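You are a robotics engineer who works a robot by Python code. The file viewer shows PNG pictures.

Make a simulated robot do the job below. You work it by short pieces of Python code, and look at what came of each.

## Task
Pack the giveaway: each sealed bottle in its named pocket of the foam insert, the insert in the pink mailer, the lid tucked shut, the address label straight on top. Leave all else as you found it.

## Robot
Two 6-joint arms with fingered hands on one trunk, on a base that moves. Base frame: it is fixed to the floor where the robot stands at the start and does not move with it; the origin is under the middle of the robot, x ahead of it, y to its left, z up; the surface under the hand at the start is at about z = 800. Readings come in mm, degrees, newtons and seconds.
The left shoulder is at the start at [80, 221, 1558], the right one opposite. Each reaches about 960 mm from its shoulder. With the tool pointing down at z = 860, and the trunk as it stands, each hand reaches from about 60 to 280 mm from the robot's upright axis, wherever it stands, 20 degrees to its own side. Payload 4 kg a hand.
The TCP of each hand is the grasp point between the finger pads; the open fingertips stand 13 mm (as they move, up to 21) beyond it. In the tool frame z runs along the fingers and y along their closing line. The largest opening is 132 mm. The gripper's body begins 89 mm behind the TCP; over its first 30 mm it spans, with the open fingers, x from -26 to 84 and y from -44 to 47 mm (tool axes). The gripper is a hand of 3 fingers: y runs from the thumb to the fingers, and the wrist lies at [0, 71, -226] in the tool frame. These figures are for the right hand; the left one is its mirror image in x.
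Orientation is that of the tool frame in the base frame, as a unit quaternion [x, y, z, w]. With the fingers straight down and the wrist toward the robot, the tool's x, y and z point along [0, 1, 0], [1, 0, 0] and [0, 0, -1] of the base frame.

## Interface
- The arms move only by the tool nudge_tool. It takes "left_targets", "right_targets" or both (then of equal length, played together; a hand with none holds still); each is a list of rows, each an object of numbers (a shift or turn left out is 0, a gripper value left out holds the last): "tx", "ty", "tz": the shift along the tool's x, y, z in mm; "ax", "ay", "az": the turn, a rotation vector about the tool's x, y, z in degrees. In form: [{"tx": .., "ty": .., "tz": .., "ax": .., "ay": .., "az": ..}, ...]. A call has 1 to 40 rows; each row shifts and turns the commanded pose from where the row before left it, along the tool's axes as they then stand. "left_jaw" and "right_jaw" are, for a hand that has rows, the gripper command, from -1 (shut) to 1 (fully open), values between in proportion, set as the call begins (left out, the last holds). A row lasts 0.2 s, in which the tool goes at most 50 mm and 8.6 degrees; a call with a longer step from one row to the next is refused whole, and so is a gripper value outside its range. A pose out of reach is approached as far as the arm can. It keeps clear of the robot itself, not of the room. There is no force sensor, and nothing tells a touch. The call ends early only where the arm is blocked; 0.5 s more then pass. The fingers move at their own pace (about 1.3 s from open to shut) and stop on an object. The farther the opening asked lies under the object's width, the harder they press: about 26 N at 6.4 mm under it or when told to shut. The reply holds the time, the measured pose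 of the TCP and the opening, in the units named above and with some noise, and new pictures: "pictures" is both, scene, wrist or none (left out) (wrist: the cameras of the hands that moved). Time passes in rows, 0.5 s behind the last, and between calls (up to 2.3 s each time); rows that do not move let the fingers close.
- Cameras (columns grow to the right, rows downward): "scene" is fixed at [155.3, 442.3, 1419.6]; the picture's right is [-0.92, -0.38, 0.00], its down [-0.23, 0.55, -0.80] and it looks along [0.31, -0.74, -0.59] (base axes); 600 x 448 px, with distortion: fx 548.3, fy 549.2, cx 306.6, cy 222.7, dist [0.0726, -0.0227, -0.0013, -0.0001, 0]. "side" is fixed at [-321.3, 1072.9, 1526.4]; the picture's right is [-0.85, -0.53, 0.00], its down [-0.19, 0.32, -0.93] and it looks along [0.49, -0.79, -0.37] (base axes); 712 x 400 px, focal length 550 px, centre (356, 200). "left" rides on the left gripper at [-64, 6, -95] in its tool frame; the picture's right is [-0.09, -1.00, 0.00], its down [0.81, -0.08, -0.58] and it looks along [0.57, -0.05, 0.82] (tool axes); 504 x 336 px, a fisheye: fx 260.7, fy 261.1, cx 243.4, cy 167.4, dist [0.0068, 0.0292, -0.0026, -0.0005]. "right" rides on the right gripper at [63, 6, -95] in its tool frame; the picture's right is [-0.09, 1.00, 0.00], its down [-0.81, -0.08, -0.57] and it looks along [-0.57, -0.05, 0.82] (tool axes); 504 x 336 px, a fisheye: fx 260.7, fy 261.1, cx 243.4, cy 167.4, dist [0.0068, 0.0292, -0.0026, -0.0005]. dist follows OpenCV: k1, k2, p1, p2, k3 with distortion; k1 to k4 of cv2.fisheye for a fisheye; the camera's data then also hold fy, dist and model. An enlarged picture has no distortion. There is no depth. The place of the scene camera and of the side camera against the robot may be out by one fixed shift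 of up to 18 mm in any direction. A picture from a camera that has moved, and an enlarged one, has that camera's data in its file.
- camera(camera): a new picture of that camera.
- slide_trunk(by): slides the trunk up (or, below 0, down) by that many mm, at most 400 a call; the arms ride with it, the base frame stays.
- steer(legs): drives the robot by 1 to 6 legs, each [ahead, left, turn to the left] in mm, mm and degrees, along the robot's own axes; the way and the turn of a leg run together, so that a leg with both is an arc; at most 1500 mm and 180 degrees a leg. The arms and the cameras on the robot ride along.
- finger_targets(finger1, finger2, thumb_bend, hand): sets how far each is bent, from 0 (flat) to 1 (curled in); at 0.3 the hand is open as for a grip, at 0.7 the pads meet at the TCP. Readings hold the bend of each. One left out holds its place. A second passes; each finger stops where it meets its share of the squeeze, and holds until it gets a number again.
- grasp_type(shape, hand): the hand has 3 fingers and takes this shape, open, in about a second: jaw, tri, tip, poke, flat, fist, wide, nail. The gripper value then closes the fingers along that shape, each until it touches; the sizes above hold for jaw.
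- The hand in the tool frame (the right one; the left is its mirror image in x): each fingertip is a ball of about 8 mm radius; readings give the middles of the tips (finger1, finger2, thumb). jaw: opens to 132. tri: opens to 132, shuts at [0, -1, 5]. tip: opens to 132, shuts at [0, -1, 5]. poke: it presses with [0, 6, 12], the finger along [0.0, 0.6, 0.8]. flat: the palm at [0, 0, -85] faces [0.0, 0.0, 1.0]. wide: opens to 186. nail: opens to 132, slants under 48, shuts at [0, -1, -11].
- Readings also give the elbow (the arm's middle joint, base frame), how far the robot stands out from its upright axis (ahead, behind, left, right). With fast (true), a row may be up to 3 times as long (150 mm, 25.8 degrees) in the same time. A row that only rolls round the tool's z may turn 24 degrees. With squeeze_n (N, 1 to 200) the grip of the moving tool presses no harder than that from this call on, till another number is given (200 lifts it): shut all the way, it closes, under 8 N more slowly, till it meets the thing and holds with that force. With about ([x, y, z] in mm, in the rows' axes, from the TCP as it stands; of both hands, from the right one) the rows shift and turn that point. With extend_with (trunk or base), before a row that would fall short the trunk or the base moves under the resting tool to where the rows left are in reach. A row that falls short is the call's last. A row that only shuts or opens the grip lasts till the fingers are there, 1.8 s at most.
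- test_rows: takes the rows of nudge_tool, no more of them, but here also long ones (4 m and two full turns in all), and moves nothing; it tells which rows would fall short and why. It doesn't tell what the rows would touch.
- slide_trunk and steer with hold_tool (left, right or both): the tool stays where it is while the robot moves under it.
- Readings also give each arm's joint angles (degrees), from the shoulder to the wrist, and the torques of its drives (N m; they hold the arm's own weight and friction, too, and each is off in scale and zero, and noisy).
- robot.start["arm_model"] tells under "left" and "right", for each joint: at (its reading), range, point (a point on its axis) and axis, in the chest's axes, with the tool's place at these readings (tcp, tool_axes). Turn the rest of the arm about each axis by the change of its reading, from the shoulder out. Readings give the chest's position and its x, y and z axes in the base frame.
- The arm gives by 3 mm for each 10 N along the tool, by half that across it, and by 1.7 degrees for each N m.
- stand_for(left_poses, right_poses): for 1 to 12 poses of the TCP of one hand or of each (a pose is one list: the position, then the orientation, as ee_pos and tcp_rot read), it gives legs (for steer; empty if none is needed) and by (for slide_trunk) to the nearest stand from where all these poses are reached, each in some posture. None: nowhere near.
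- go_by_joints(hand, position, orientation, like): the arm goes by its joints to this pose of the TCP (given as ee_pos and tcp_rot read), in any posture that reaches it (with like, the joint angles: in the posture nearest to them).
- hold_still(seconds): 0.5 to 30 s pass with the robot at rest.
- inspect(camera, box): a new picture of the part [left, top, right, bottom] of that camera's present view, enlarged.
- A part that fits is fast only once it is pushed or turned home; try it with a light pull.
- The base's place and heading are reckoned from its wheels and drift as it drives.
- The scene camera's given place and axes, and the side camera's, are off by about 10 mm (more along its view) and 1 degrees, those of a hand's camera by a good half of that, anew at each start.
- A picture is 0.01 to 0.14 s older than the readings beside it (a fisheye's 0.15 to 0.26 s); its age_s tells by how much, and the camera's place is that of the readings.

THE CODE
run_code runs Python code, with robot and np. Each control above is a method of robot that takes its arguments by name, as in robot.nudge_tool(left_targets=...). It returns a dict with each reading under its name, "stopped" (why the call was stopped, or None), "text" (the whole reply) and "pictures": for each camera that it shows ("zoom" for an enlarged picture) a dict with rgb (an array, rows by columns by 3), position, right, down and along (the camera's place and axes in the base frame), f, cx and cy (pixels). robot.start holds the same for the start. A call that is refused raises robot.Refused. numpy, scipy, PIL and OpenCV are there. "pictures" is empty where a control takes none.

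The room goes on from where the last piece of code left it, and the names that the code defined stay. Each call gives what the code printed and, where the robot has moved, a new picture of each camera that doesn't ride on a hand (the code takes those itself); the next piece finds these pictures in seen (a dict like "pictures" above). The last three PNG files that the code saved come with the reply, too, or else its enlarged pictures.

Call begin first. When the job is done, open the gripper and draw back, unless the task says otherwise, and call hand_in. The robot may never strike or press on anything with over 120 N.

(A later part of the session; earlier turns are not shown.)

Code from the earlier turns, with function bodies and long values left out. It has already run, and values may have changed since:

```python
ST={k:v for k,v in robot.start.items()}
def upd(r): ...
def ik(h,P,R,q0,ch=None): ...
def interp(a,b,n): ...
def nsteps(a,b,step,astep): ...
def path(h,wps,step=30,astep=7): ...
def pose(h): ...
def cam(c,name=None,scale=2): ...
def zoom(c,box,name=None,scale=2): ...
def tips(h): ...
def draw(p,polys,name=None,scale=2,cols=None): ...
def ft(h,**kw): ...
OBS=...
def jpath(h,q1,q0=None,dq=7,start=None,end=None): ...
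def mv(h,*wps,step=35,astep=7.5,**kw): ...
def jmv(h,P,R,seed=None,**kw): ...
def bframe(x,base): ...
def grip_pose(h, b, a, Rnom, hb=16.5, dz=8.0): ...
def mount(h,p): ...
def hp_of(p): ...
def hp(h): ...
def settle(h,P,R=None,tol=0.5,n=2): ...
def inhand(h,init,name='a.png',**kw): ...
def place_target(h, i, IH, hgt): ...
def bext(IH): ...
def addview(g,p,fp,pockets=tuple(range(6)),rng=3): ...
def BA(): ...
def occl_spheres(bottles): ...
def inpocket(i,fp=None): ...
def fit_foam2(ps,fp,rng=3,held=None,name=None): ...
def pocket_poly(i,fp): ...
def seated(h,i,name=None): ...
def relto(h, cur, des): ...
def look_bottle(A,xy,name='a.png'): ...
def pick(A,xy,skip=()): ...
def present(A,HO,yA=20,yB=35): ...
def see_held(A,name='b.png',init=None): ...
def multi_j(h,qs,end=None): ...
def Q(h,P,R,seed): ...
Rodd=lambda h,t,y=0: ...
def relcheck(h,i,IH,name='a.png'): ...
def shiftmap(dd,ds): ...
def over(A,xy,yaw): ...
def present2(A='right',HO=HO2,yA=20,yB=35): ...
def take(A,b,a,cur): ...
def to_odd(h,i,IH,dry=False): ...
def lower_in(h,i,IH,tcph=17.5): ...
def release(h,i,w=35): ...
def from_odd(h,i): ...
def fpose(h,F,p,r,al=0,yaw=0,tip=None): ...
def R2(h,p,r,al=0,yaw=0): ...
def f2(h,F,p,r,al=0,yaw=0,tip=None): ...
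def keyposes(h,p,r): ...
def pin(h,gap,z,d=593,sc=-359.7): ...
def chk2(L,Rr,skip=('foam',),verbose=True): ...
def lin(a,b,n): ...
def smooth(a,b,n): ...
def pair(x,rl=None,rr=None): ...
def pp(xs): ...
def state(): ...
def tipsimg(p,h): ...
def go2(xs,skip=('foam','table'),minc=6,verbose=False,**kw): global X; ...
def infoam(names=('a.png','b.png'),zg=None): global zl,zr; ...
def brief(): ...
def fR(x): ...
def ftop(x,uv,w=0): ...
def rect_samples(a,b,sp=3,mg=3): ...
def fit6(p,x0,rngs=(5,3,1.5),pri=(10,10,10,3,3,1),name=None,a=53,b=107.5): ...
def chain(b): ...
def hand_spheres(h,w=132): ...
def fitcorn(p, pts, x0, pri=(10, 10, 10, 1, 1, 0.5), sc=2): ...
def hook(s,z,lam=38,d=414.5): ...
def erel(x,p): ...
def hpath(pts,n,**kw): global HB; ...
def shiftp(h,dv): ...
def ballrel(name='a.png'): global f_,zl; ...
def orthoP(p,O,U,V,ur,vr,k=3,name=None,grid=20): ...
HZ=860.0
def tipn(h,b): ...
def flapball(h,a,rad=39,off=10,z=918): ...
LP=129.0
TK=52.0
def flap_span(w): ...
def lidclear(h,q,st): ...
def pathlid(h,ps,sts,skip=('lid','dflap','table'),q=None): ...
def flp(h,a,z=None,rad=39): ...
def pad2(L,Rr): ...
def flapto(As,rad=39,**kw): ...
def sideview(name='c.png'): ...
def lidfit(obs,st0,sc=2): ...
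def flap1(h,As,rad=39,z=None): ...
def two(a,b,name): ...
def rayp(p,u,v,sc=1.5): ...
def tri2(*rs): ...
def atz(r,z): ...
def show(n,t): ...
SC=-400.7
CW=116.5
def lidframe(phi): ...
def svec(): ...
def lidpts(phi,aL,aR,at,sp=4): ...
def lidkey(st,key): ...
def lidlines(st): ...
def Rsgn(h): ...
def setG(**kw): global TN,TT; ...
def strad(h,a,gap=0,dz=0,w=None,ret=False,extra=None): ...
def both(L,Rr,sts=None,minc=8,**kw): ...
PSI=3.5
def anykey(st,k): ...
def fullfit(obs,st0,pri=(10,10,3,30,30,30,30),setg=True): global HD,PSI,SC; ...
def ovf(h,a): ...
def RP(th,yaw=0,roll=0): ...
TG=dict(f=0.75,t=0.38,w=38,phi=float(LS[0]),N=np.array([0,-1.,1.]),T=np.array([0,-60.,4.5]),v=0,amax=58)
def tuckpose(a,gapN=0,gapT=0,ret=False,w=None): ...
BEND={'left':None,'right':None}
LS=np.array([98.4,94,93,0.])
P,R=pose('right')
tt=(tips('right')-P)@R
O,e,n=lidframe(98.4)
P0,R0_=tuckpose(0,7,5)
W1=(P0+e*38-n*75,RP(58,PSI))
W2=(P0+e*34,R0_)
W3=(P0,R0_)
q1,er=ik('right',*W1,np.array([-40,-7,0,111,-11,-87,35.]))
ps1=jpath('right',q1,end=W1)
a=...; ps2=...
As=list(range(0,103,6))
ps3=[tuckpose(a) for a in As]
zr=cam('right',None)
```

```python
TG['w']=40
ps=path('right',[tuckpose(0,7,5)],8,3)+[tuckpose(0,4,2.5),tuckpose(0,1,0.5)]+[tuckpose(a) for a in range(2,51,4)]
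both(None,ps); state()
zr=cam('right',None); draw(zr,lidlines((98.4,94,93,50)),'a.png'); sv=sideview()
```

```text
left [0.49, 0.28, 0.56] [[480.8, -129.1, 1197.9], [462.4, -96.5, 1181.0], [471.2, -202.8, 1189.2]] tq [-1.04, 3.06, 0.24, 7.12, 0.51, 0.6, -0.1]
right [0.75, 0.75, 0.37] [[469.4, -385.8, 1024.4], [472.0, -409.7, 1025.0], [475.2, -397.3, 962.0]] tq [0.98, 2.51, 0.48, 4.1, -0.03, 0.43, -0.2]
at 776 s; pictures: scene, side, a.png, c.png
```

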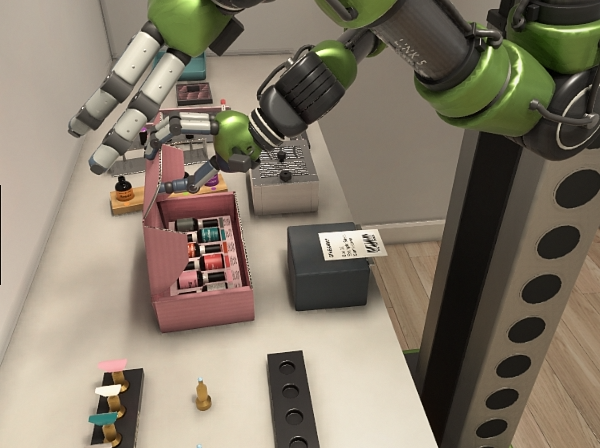

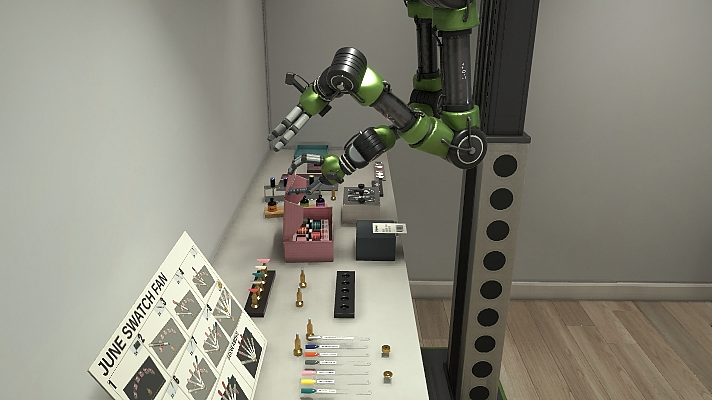

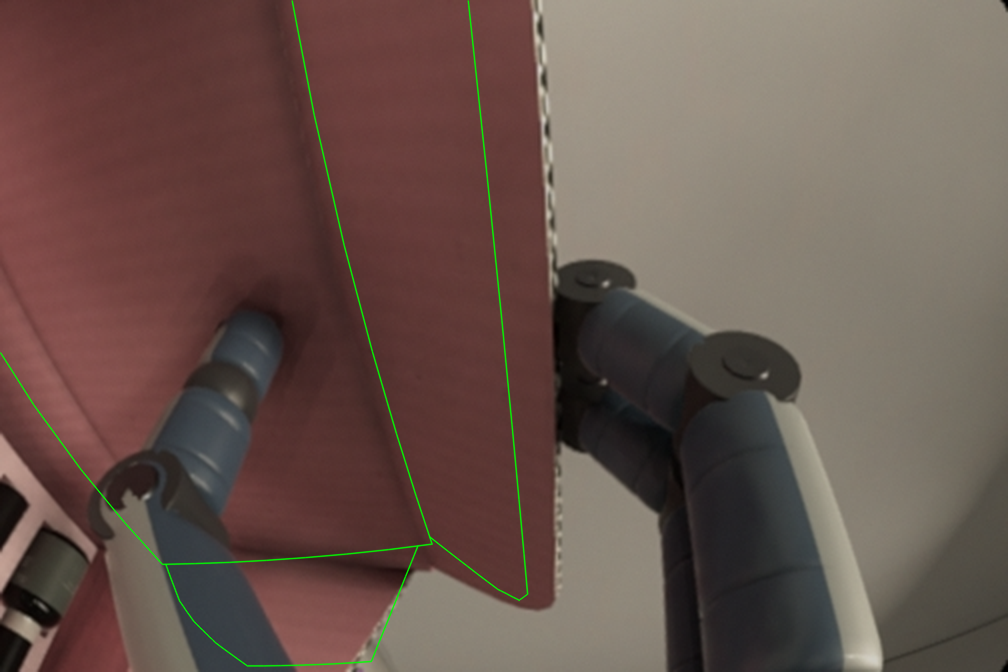

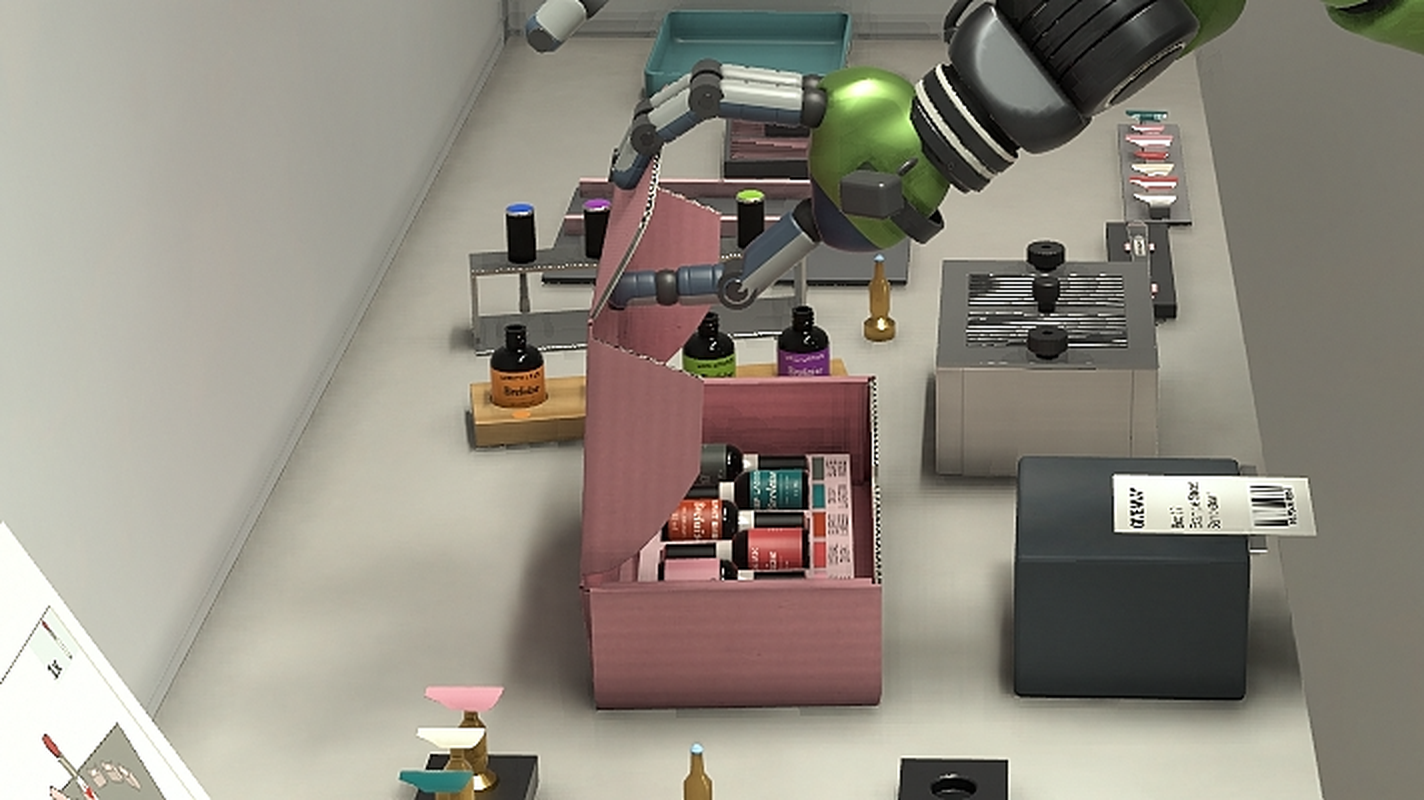

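```python
both(None,[tuckpose(a) for a in (44,36,28,20,12,4)]+[tuckpose(0,3,3),tuckpose(0,5,6)])
ft('right',finger1=0.75,finger2=0.75,thumb_bend=0.38); state()
mv('left',(np.array([440,-190,1130.]),R2('left',30,22)),step=25,skip=('table',),minc=8)
ft('left',finger1=0.3,finger2=0.3,thumb_bend=0.22); upd(robot.hold_still(seconds=1.0))
zl=cam('left','a.png'); zr=cam('right','b.png'); sv=sideview()
```

```text
Traceback (most recent call last):
  File "code169", line 1, in <module>
    both(None,[tuckpose(a) for a in (44,36,28,20,12,4)]+[tuckpose(0,3,3),tuckpose(0,5,6)])
    ~~~~^^^^^^^^^^^^^^^^^^^^^^^^^^^^^^^^^^^^^^^^^^^^^^^^^^^^^^^^^^^^^^^^^^^^^^^^^^^^^^^^^^
  File "code155", line 18, in both
    run(L,Rr,**kw)
    ~~~^^^^^^^^^^^
  File "code8", line 12, in run
    r=upd(robot.nudge_tool(**a))
          ~~~~~~~~~~~~~~~~^^^^^
Refused: row 7 steps farther than a row can; nothing moved
at 776 s; pictures: scene, side
```

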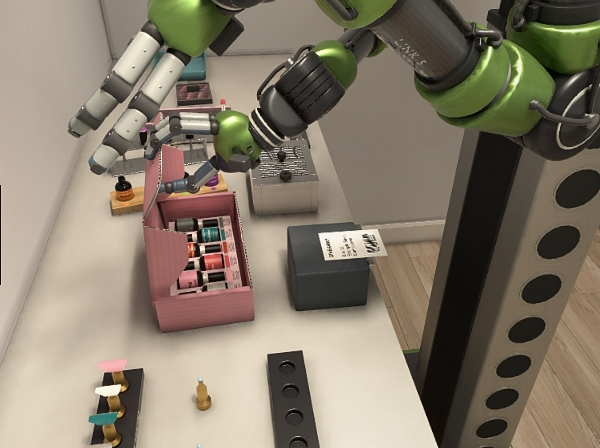

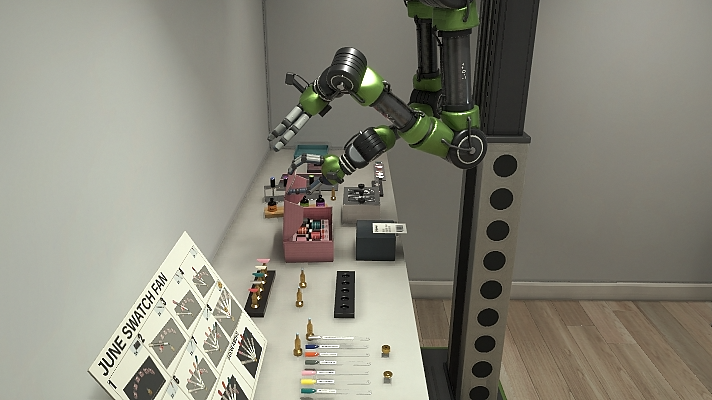

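```python
both(None,path('right',[tuckpose(a) for a in (44,36,28,20,12,4)]+[tuckpose(0,3,3),tuckpose(0,5,6)],15,6))
ft('right',finger1=0.75,finger2=0.75,thumb_bend=0.38); state()
mv('left',(np.array([440,-190,1130.]),R2('left',30,22)),step=25,skip=('table',),minc=8)
ft('left',finger1=0.3,finger2=0.3,thumb_bend=0.22); upd(robot.hold_still(seconds=1.0))
zl=cam('left','a.png'); zr=cam('right','b.png'); sv=sideview()
```

```text
{'finger1': 0.75, 'finger2': 0.75, 'thumb_bend': 0.38} [0.75, 0.75, 0.38] [[12.0, -1.4, -1.0], [-12.0, -0.6, 0.0], [-0.3, -63.0, 4.6]]
left [0.49, 0.28, 0.56] [[483.5, -128.7, 1196.8], [465.1, -96.1, 1179.9], [473.9, -202.4, 1188.1]] tq [-0.94, 2.67, -0.29, 7.14, 0.58, 0.69, -0.13]
right [0.75, 0.75, 0.38] [[510.8, -383.8, 1024.1], [513.7, -407.6, 1024.1], [474.3, -398.6, 974.9]] tq [0.59, 8.6, 0.42, 7.76, -0.26, 0.48, -0.12]
left rows 4 ik 0.0 jump 6 q [  28.  -11.    0.  129.   74. -112.   79.] {'arm': 84, 'lid': 105, 'dflap': 147, 'wall': 204} 
left pos [ 440.49 -191.31 1128.6 ] err [ 0.49 -1.31 -1.4 ] [-0.05 -0.02  0.07] w 59.7 q [28.2, -11.4, 0.0, 129.7, 73.7, -112.1, 78.9]
{'finger1': 0.3, 'finger2': 0.3, 'thumb_bend': 0.22} [0.33, 0.29, 0.25] [[-12.4, 69.3, 7.6], [11.5, 73.9, 4.9], [-0.6, -81.2, 2.1]]
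at 785 s; pictures: scene, side, a.png, b.png, c.png
```

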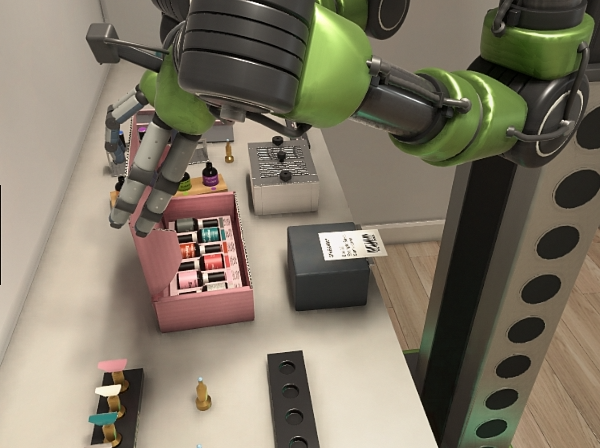

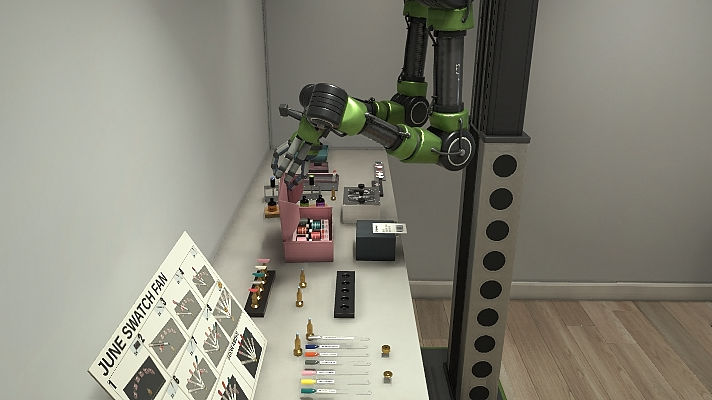

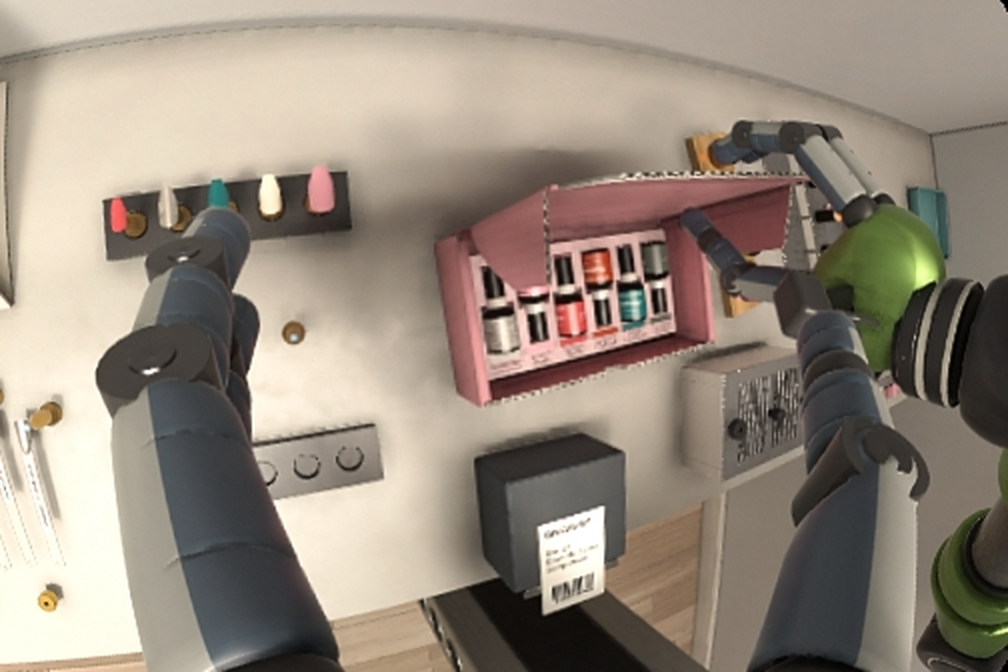

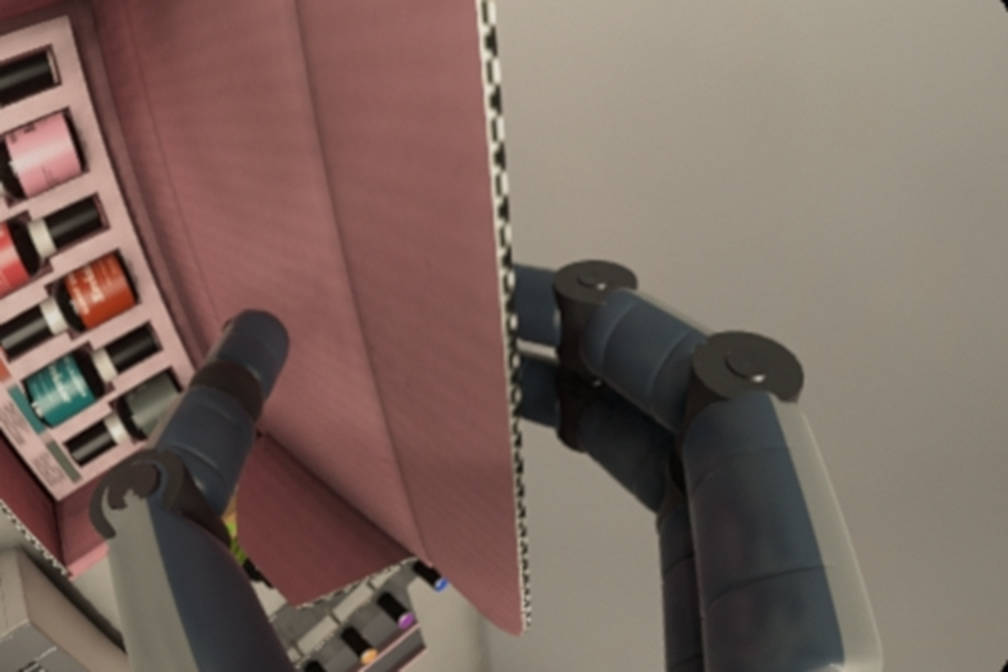

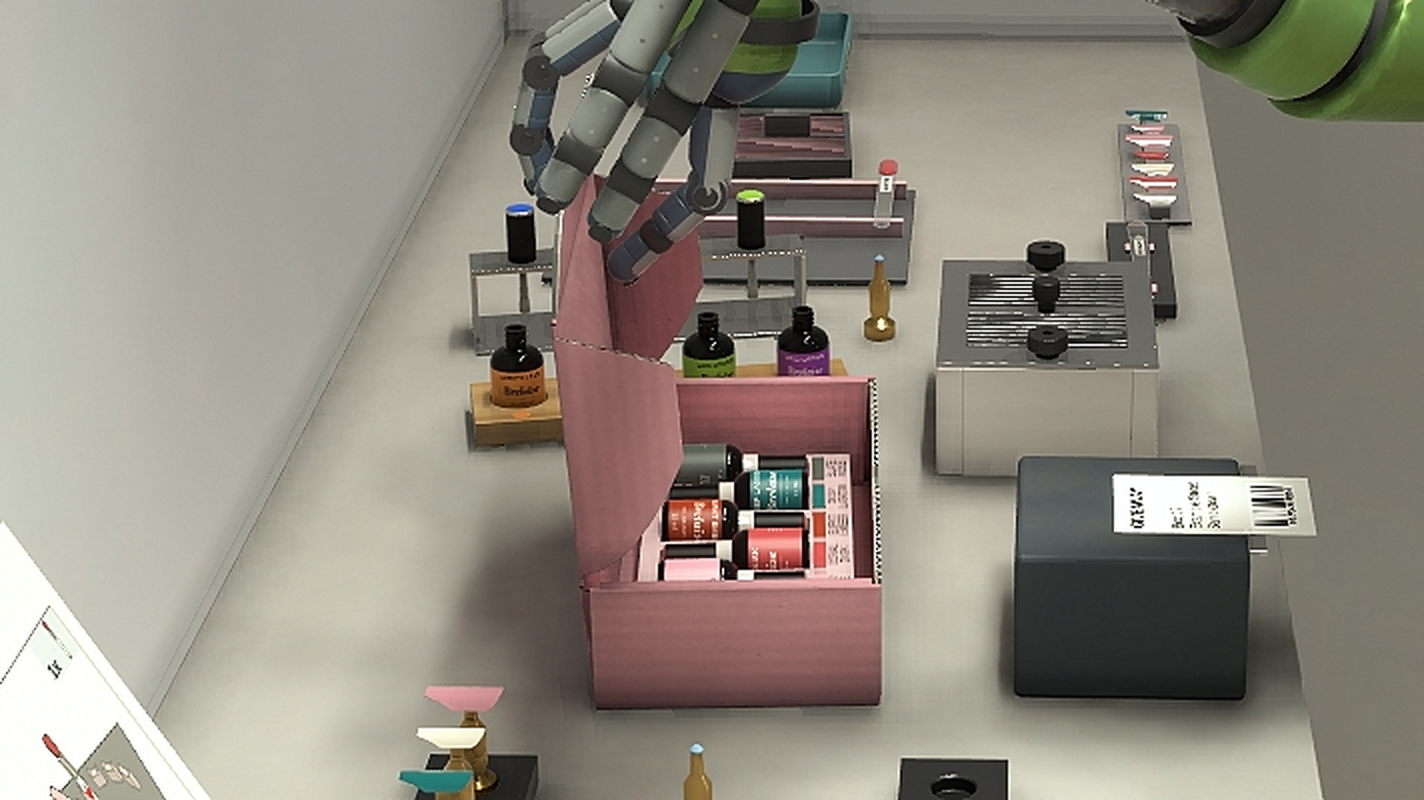

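```python
zz=zoom('left',[205,40,415,220],'a.png')
```

```text
at 785 s; pictures: a.png
```

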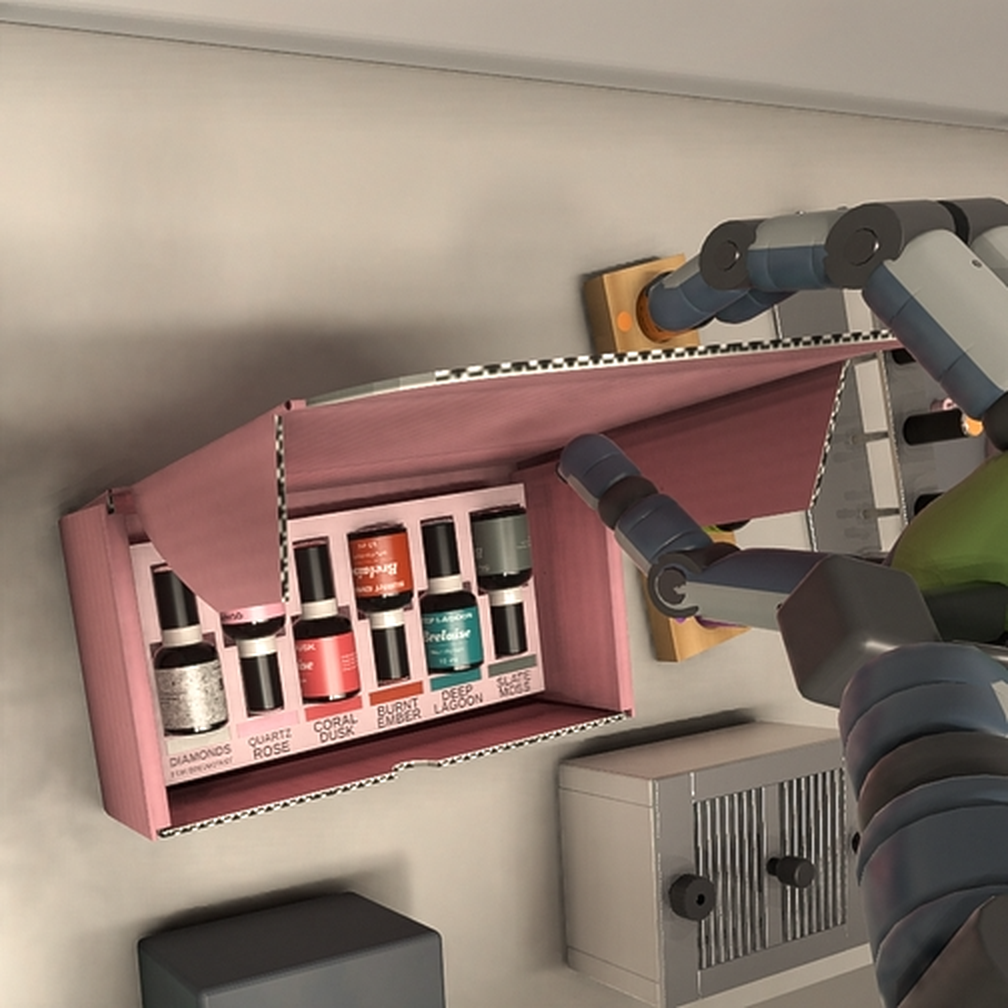

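```python
_lk=lidkey
def lidkey(st,key):
    if key[:-1]=='tedge':
        sg=1 if key[-1]=='L' else -1; O,e,n=lidframe(st[0]); a=np.radians(st[3]); return O+e*LP+(e*np.cos(a)-n*np.sin(a))*TK+svec()*sg*95.7
    return _lk(st,key)
LS=fullfit([(zz,'nubL',(289,405),2),(zz,'ftopL',(286,601),2),(zz,'fbotL',(219,613),2),(zz,'FL',(154,839),2),(zz,'FR',(634,716),2),(zz,'BL',(108,491),2),(zz,'ftopR',(811,510),2),(zz,'tedgeL',(440,374),2),(zr,'ftopR',(297,607),2),(zr,'nubR',(426,564),2)],(95,94,93,10))
draw(zz,lidlines(LS),'a.png')
TG.update(N=np.array([0,-1.,-0.5]),T=np.array([0,-53.,4.5]),w=42,amax=62)
h='right'; BEND[h]=[0.75,0.75,0.43]
q=np.array(ST['right_joint angles'],float)
for phi,a,gN,gT in ((95,10,5,3),(105,10,5,0),(116,10,5,0),(114,20,0,0),(112,35,0,0),(110,62,0,0),(108,100,0,0)):
    TG['phi']=phi; P,R=tuckpose(a,gN,gT); q,er=ik(h,P,R,q); print(phi,a,np.round(tuckpose(a,gN,gT,ret=True)),q.round(),round(er),{k:round(v) for k,v in lidclear(h,q,(phi,94,93,a)).items()})
BEND={'left':None,'right':None}
```

```text
HD,SC,PSI [ 485.1 -398.2    2.6] phi,aL,aR,at [95.4 95.1 94.5  7.2] res [[-1.2, 0.7], [0.1, -0.8], [-0.3, 0.2], [-2.0, -1.2], [-2.6, -1.0], [-2.0, 3.7], [-0.8, -0.7], [7.4, -1.2], [-0.2, 1.0], [1.3, 1.0]]
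95 10 [ 58.  -5. -12.] [-39.  -7.   0. 112. -10. -91.  35.] 0 {'panel': 2, 'fL': 104, 'fR': 104, 'tuck': 2}
105 10 [51. -6. -9.] [-35.  -0.   0. 107.  -6. -97.  31.] 0 {'panel': -1, 'fL': 104, 'fR': 104, 'tuck': 0}
116 10 [40. -6. -9.] [ -30.    9.    0.   97.    0. -106.   27.] 0 {'panel': -1, 'fL': 104, 'fR': 104, 'tuck': 0}
114 20 [ 56.  -9. -10.] [-35.  -1.   0. 105.  -8. -90.  31.] 0 {'panel': -1, 'fL': 103, 'fR': 104, 'tuck': 2}
112 35 [ 70. -12. -10.] [-40.  -9.   0. 106. -18. -74.  39.] 0 {'panel': -1, 'fL': 95, 'fR': 102, 'tuck': 2}
110 62 [ 91. -19.  -9.] [-48. -15.   0.  98. -44. -53.  64.] 0 {'panel': 0, 'fL': 84, 'fR': 101, 'tuck': 2}
108 100 [ 93. -45. -20.] [-53. -16.   0.  95. -51. -52.  73.] 0 {'panel': 10, 'fL': 91, 'fR': 96, 'tuck': 3}
at 785 s; pictures: a.png
```

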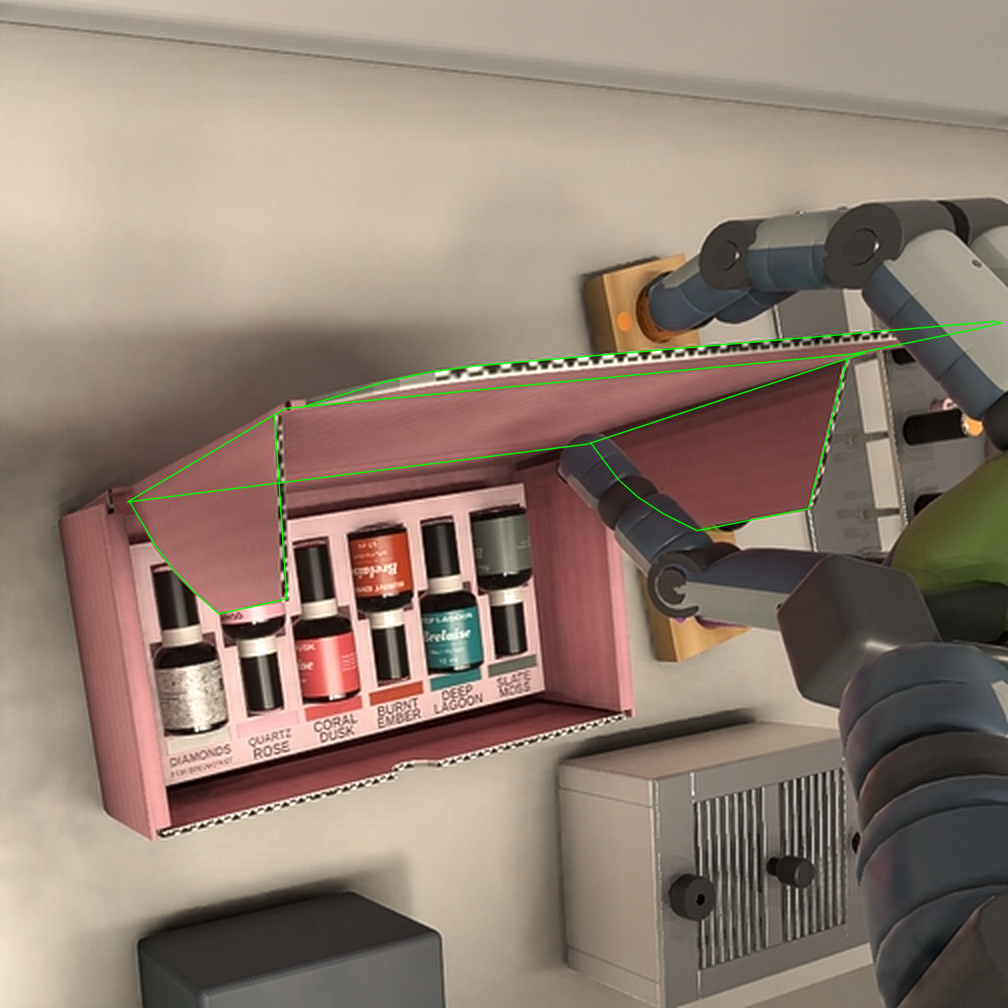

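```python
ft('right',thumb_bend=0.435); upd(robot.hold_still(seconds=0.5))
P,R=pose('right'); tt=(tips('right')-P)@R; print(tt.round(1)); TG['T']=tt[2]*[0,1,1]
def tp(phi,a,gN=0,gT=0,w=None): TG['phi']=phi; return tuckpose(a,gN,gT,w=w)
ps=path('right',[tp(95.4,7,4,2,w=40)]+[tp(f,7,4,0,w=40) for f in (97,102,107,112,117,122)],6,4)
both(None,ps); sv=sideview('b.png')
both(None,path('right',[tp(f,7,6,0,w=40) for f in (119,116,113,110)],6,4)); sv=sideview('c.png')
zz=zoom('left',[205,40,415,220],None); draw(zz,lidlines((110,95,94.5,7)),'a.png'); state()
```

```text
{'thumb_bend': 0.435} [0.75, 0.75, 0.43] [[12.0, -1.4, -1.0], [-12.0, -0.6, 0.0], [-0.1, -53.5, 3.1]]
[[ 12.   -1.4  -1. ]
 [-12.   -0.6  -0. ]
 [ -0.1 -53.5   3.1]]
left [0.3, 0.29, 0.23] [[466.9, -125.0, 1105.5], [446.4, -124.7, 1095.0], [424.3, -268.6, 1154.7]] tq [-1.08, 4.17, -0.1, 7.01, 0.85, 0.4, -0.08]
right [0.75, 0.75, 0.41] [[551.9, -383.9, 1016.9], [554.3, -407.9, 1016.7], [518.1, -397.8, 976.5]] tq [1.11, 11.78, 0.45, 7.59, -0.35, 0.67, -0.13]
at 794 s; pictures: scene, side, b.png, c.png, a.png
```

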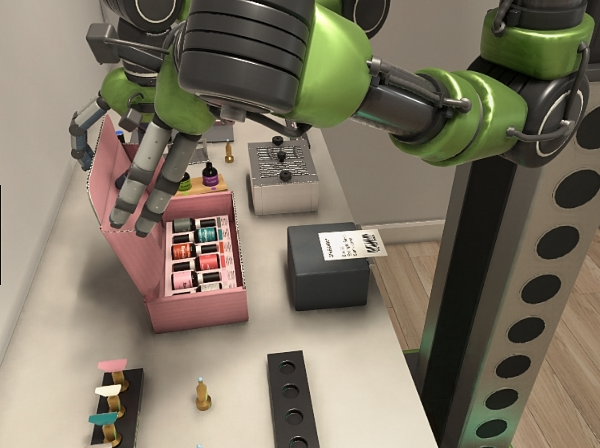

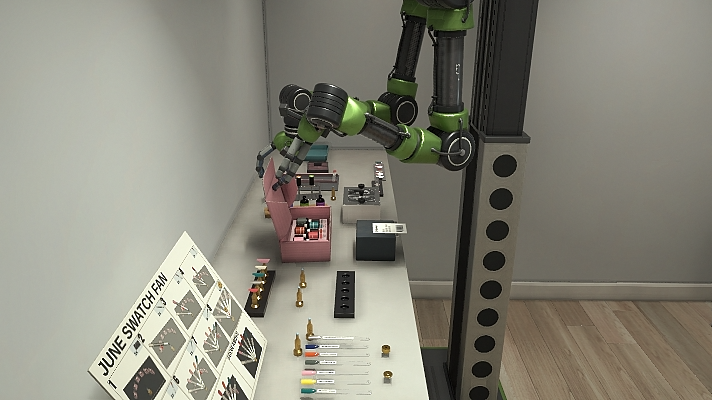

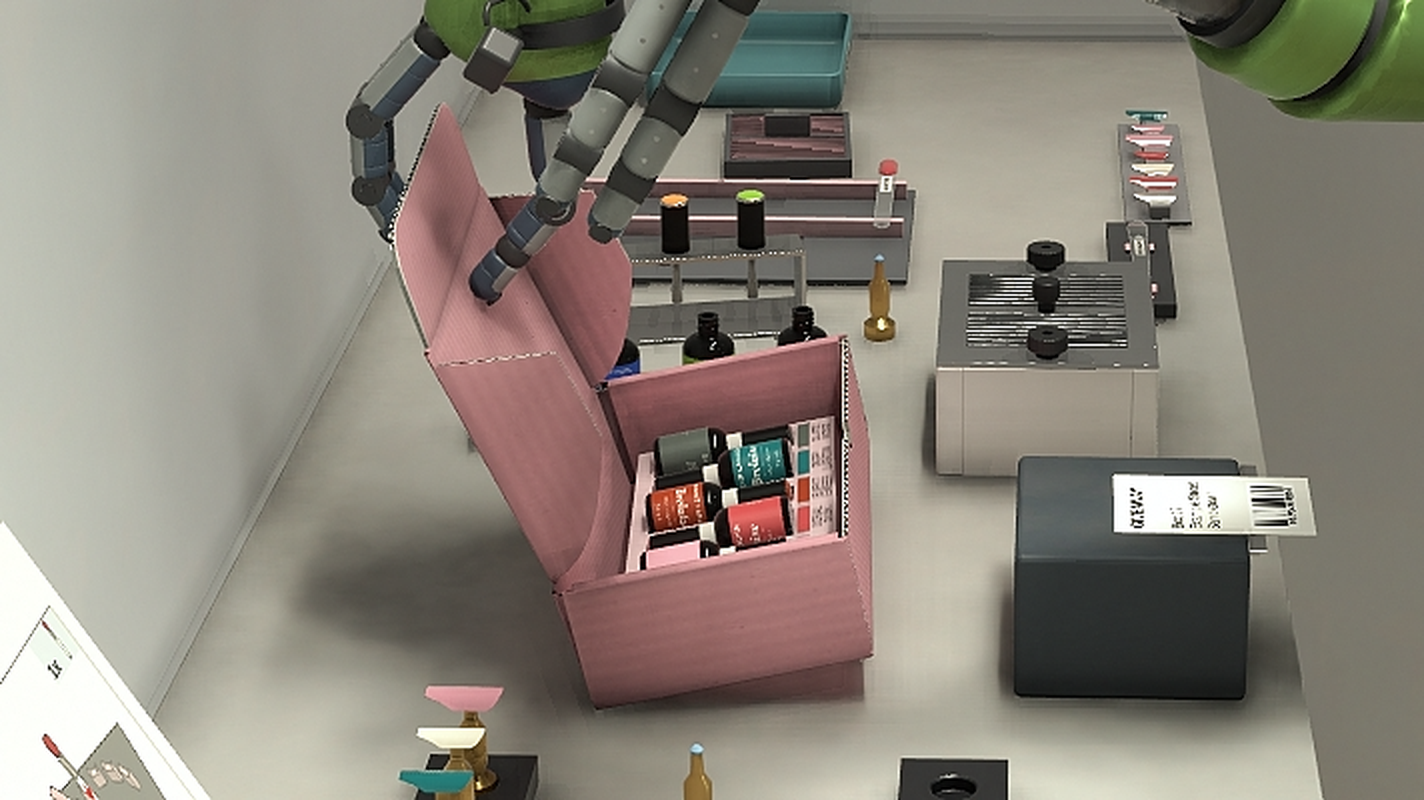

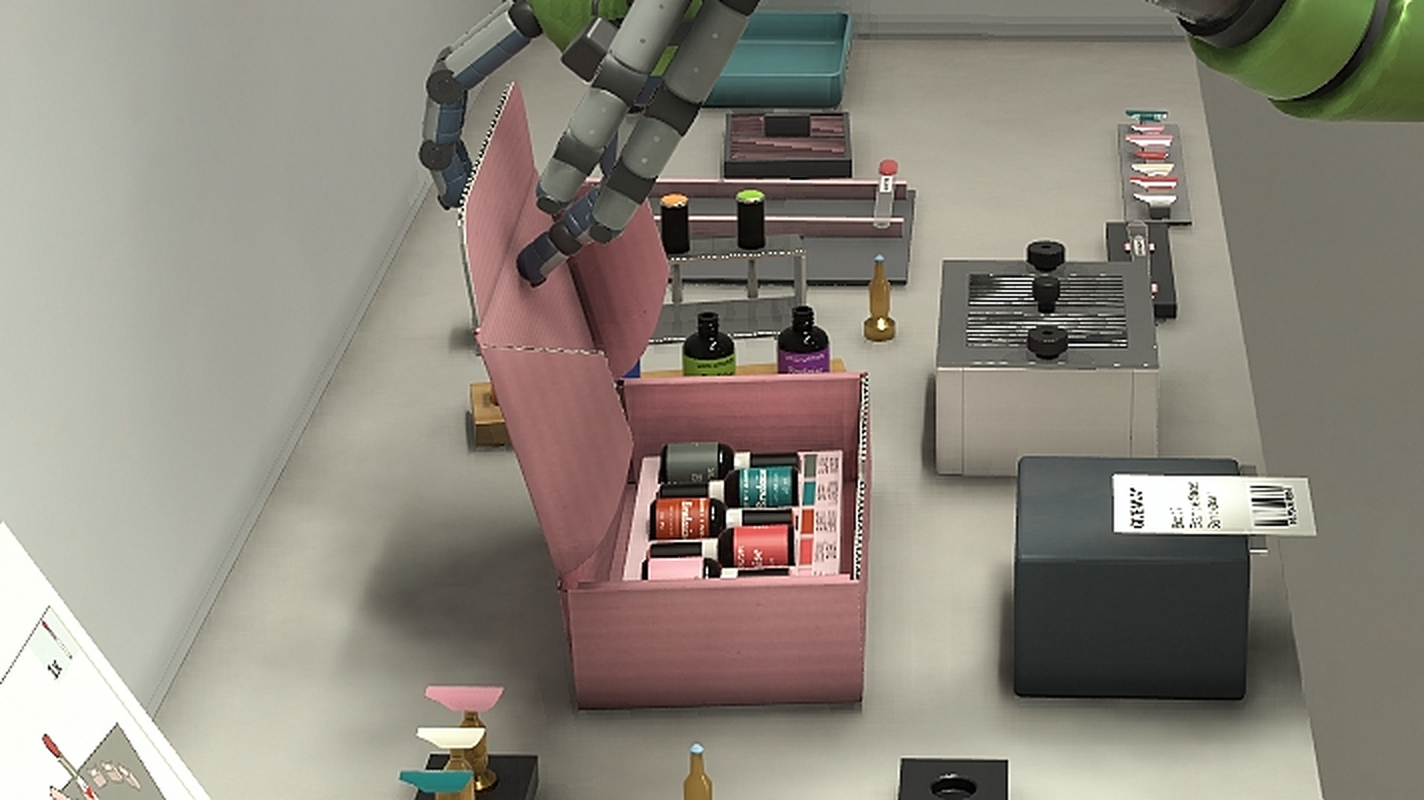

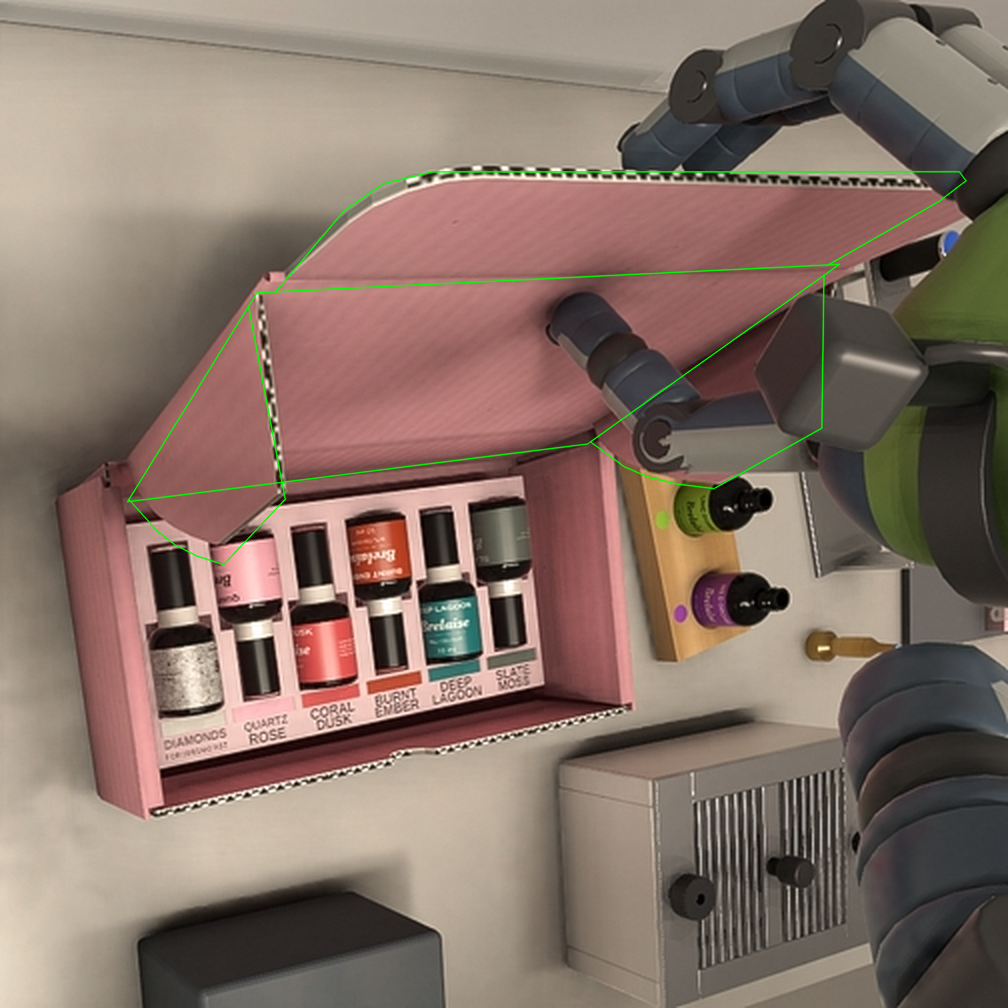

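```python
HD=488; PSI=2.0
both(None,path('right',[tp(f,7,7,2,w=40) for f in (105,102,99,96.5)],4,3)); 
ft('right',thumb_bend=0.435); sv=sideview('c.png')
zz=zoom('left',[205,40,415,220],'a.png'); zr=cam('right','b.png'); state()
```

```text
{'thumb_bend': 0.435} [0.75, 0.75, 0.44] [[12.0, -1.4, -1.0], [-12.0, -0.6, 0.0], [-0.1, -54.3, 4.0]]
left [0.3, 0.29, 0.23] [[467.0, -125.1, 1105.5], [446.5, -124.7, 1095.0], [424.4, -268.7, 1154.7]] tq [-1.18, 4.62, 0.05, 7.27, 0.76, 0.4, -0.12]
right [0.75, 0.75, 0.44] [[517.4, -386.3, 1028.0], [519.4, -410.3, 1028.0], [490.4, -399.0, 982.4]] tq [0.96, 8.54, 0.39, 7.88, -0.36, 0.53, -0.15]
at 798 s; pictures: scene, side, c.png, a.png, b.png
```

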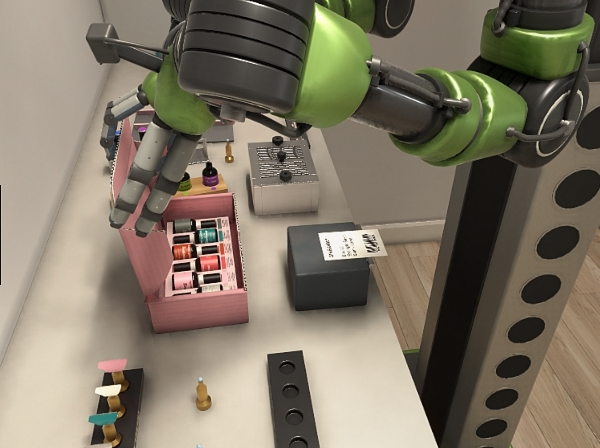

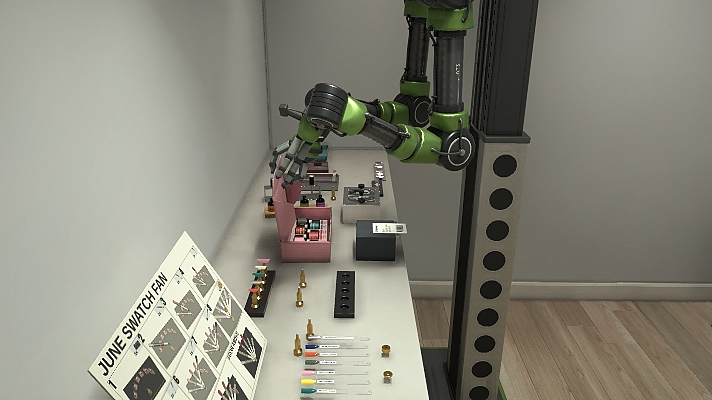

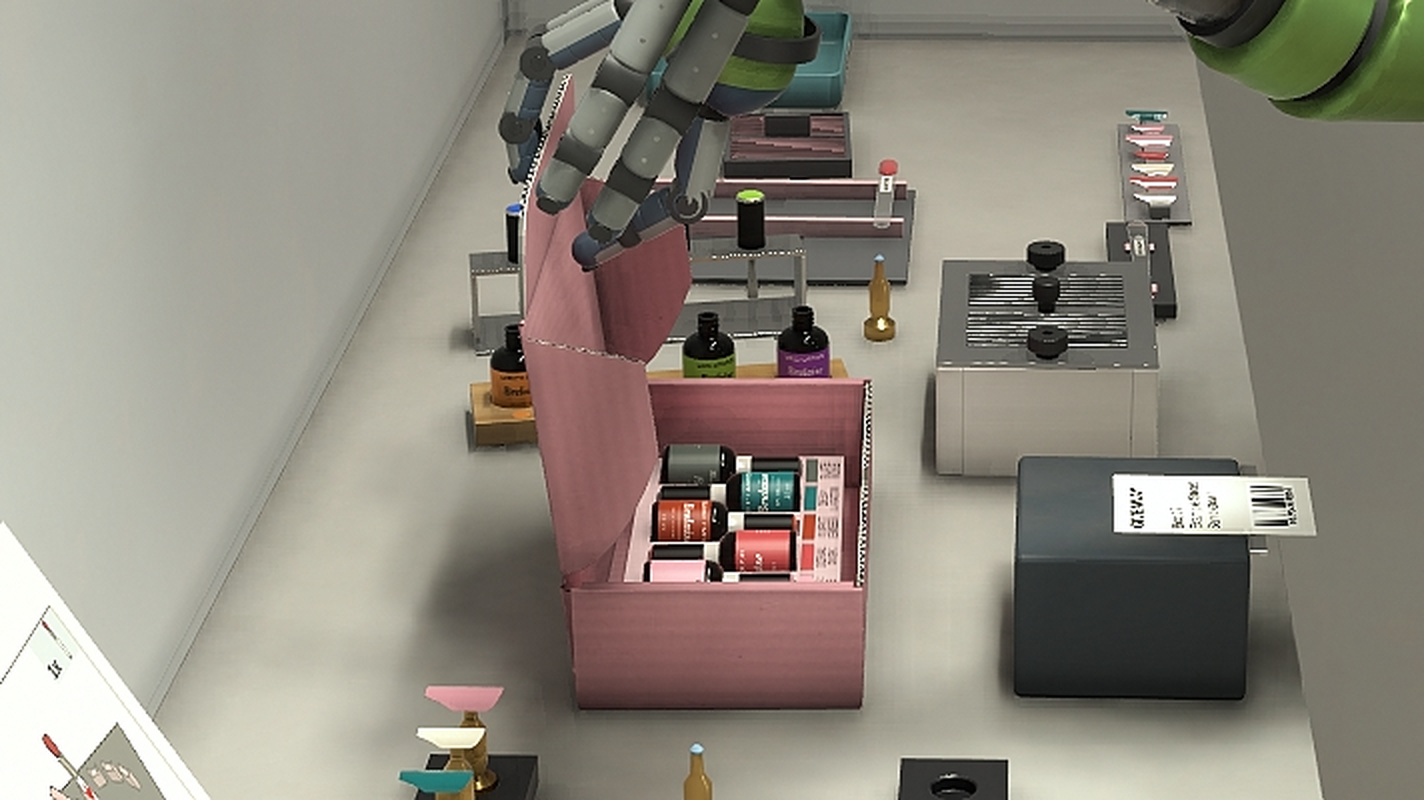

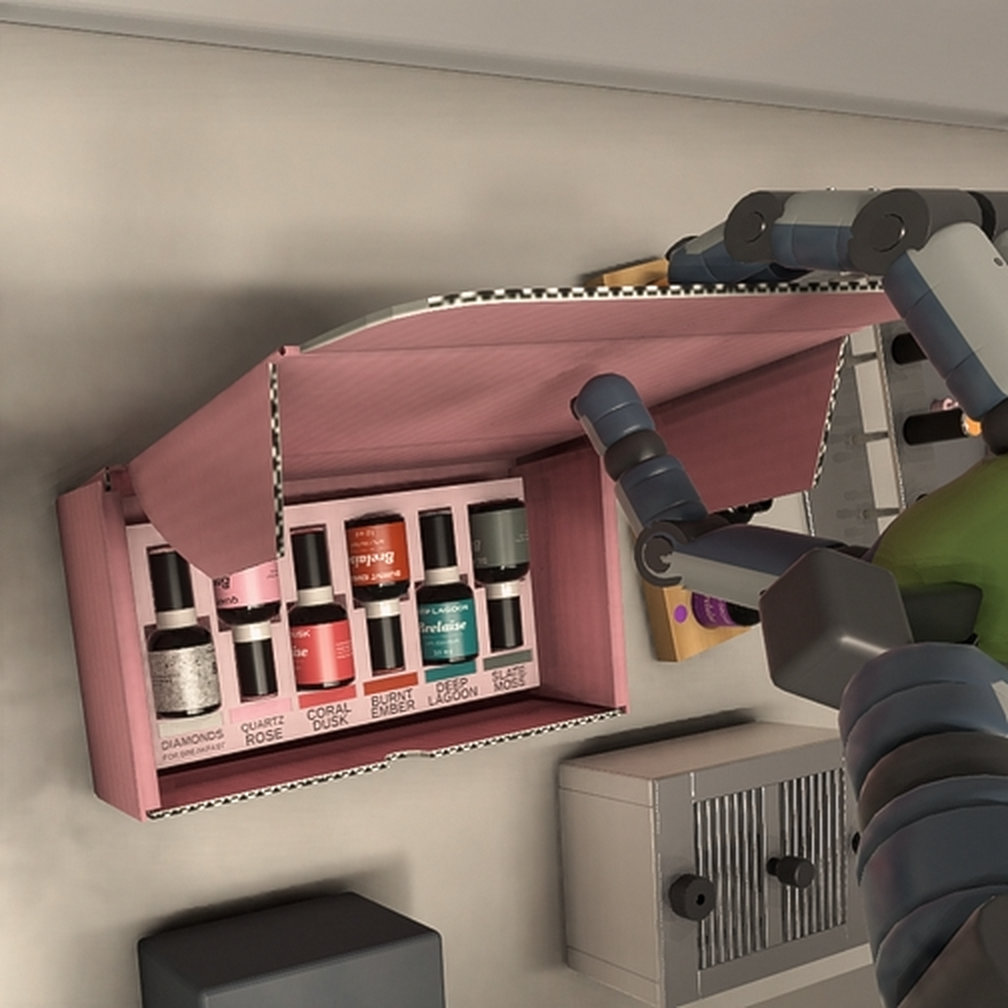

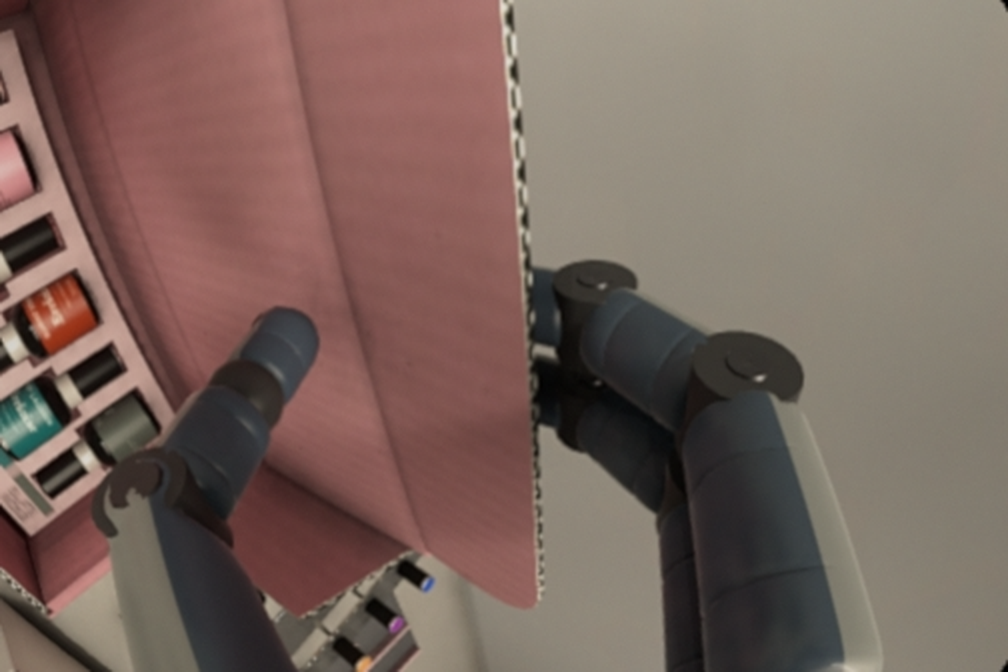

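```python
import inspect as _i
print(HD,SC,PSI,HZ,LP,TK,CW)
state()
```

```text
488 -398.220014954944 2.0 860.0 129.0 52.0 116.5
left [0.3, 0.29, 0.23] [[467.0, -125.1, 1105.5], [446.5, -124.7, 1095.0], [424.4, -268.7, 1154.7]] tq [-1.18, 4.62, 0.05, 7.27, 0.76, 0.4, -0.12]
right [0.75, 0.75, 0.44] [[517.4, -386.3, 1028.0], [519.4, -410.3, 1028.0], [490.4, -399.0, 982.4]] tq [0.96, 8.54, 0.39, 7.88, -0.36, 0.53, -0.15]
at 798 s; pictures: none, as the robot has not moved
```

```python
LS=fullfit([(zz,'nubL',(283,352),2),(zz,'ftopL',(280,556),2),(zz,'fbotL',(222,578),2),(zz,'FL',(143,821),2),(zz,'FR',(626,712),2),(zz,'BL',(104,468),2),(zz,'ftopR',(815,486),2),(zz,'tedgeL',(432,301),2),(zr,'ftopR',(302,617),2),(zr,'nubR',(425,554),2)],(97,95,94.5,10))
print(TG)
zz=zoom('left',[205,40,415,220]); draw(zz,lidlines(LS),'a.png')
sideview('b.png')
cam('left','c.png')
```

```text
HD,SC,PSI [ 490.8 -397.7    1.4] phi,aL,aR,at [98.2 96.9 92.3  7.1] res [[-1.7, 0.2], [1.5, -1.2], [-1.5, 0.7], [-1.6, -1.5], [-1.5, -1.5], [-2.0, 4.0], [-0.5, -0.7], [7.1, -1.4], [-0.4, 0.9], [0.0, 0.4]]
{'f': 0.75, 't': 0.38, 'w': 42, 'phi': 96.5, 'N': array([ 0. , -1. , -0.5]), 'T': array([ -0. , -53.5,   3.1]), 'v': 0, 'amax': 62}
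at 798 s; pictures: a.png, b.png, c.png
```

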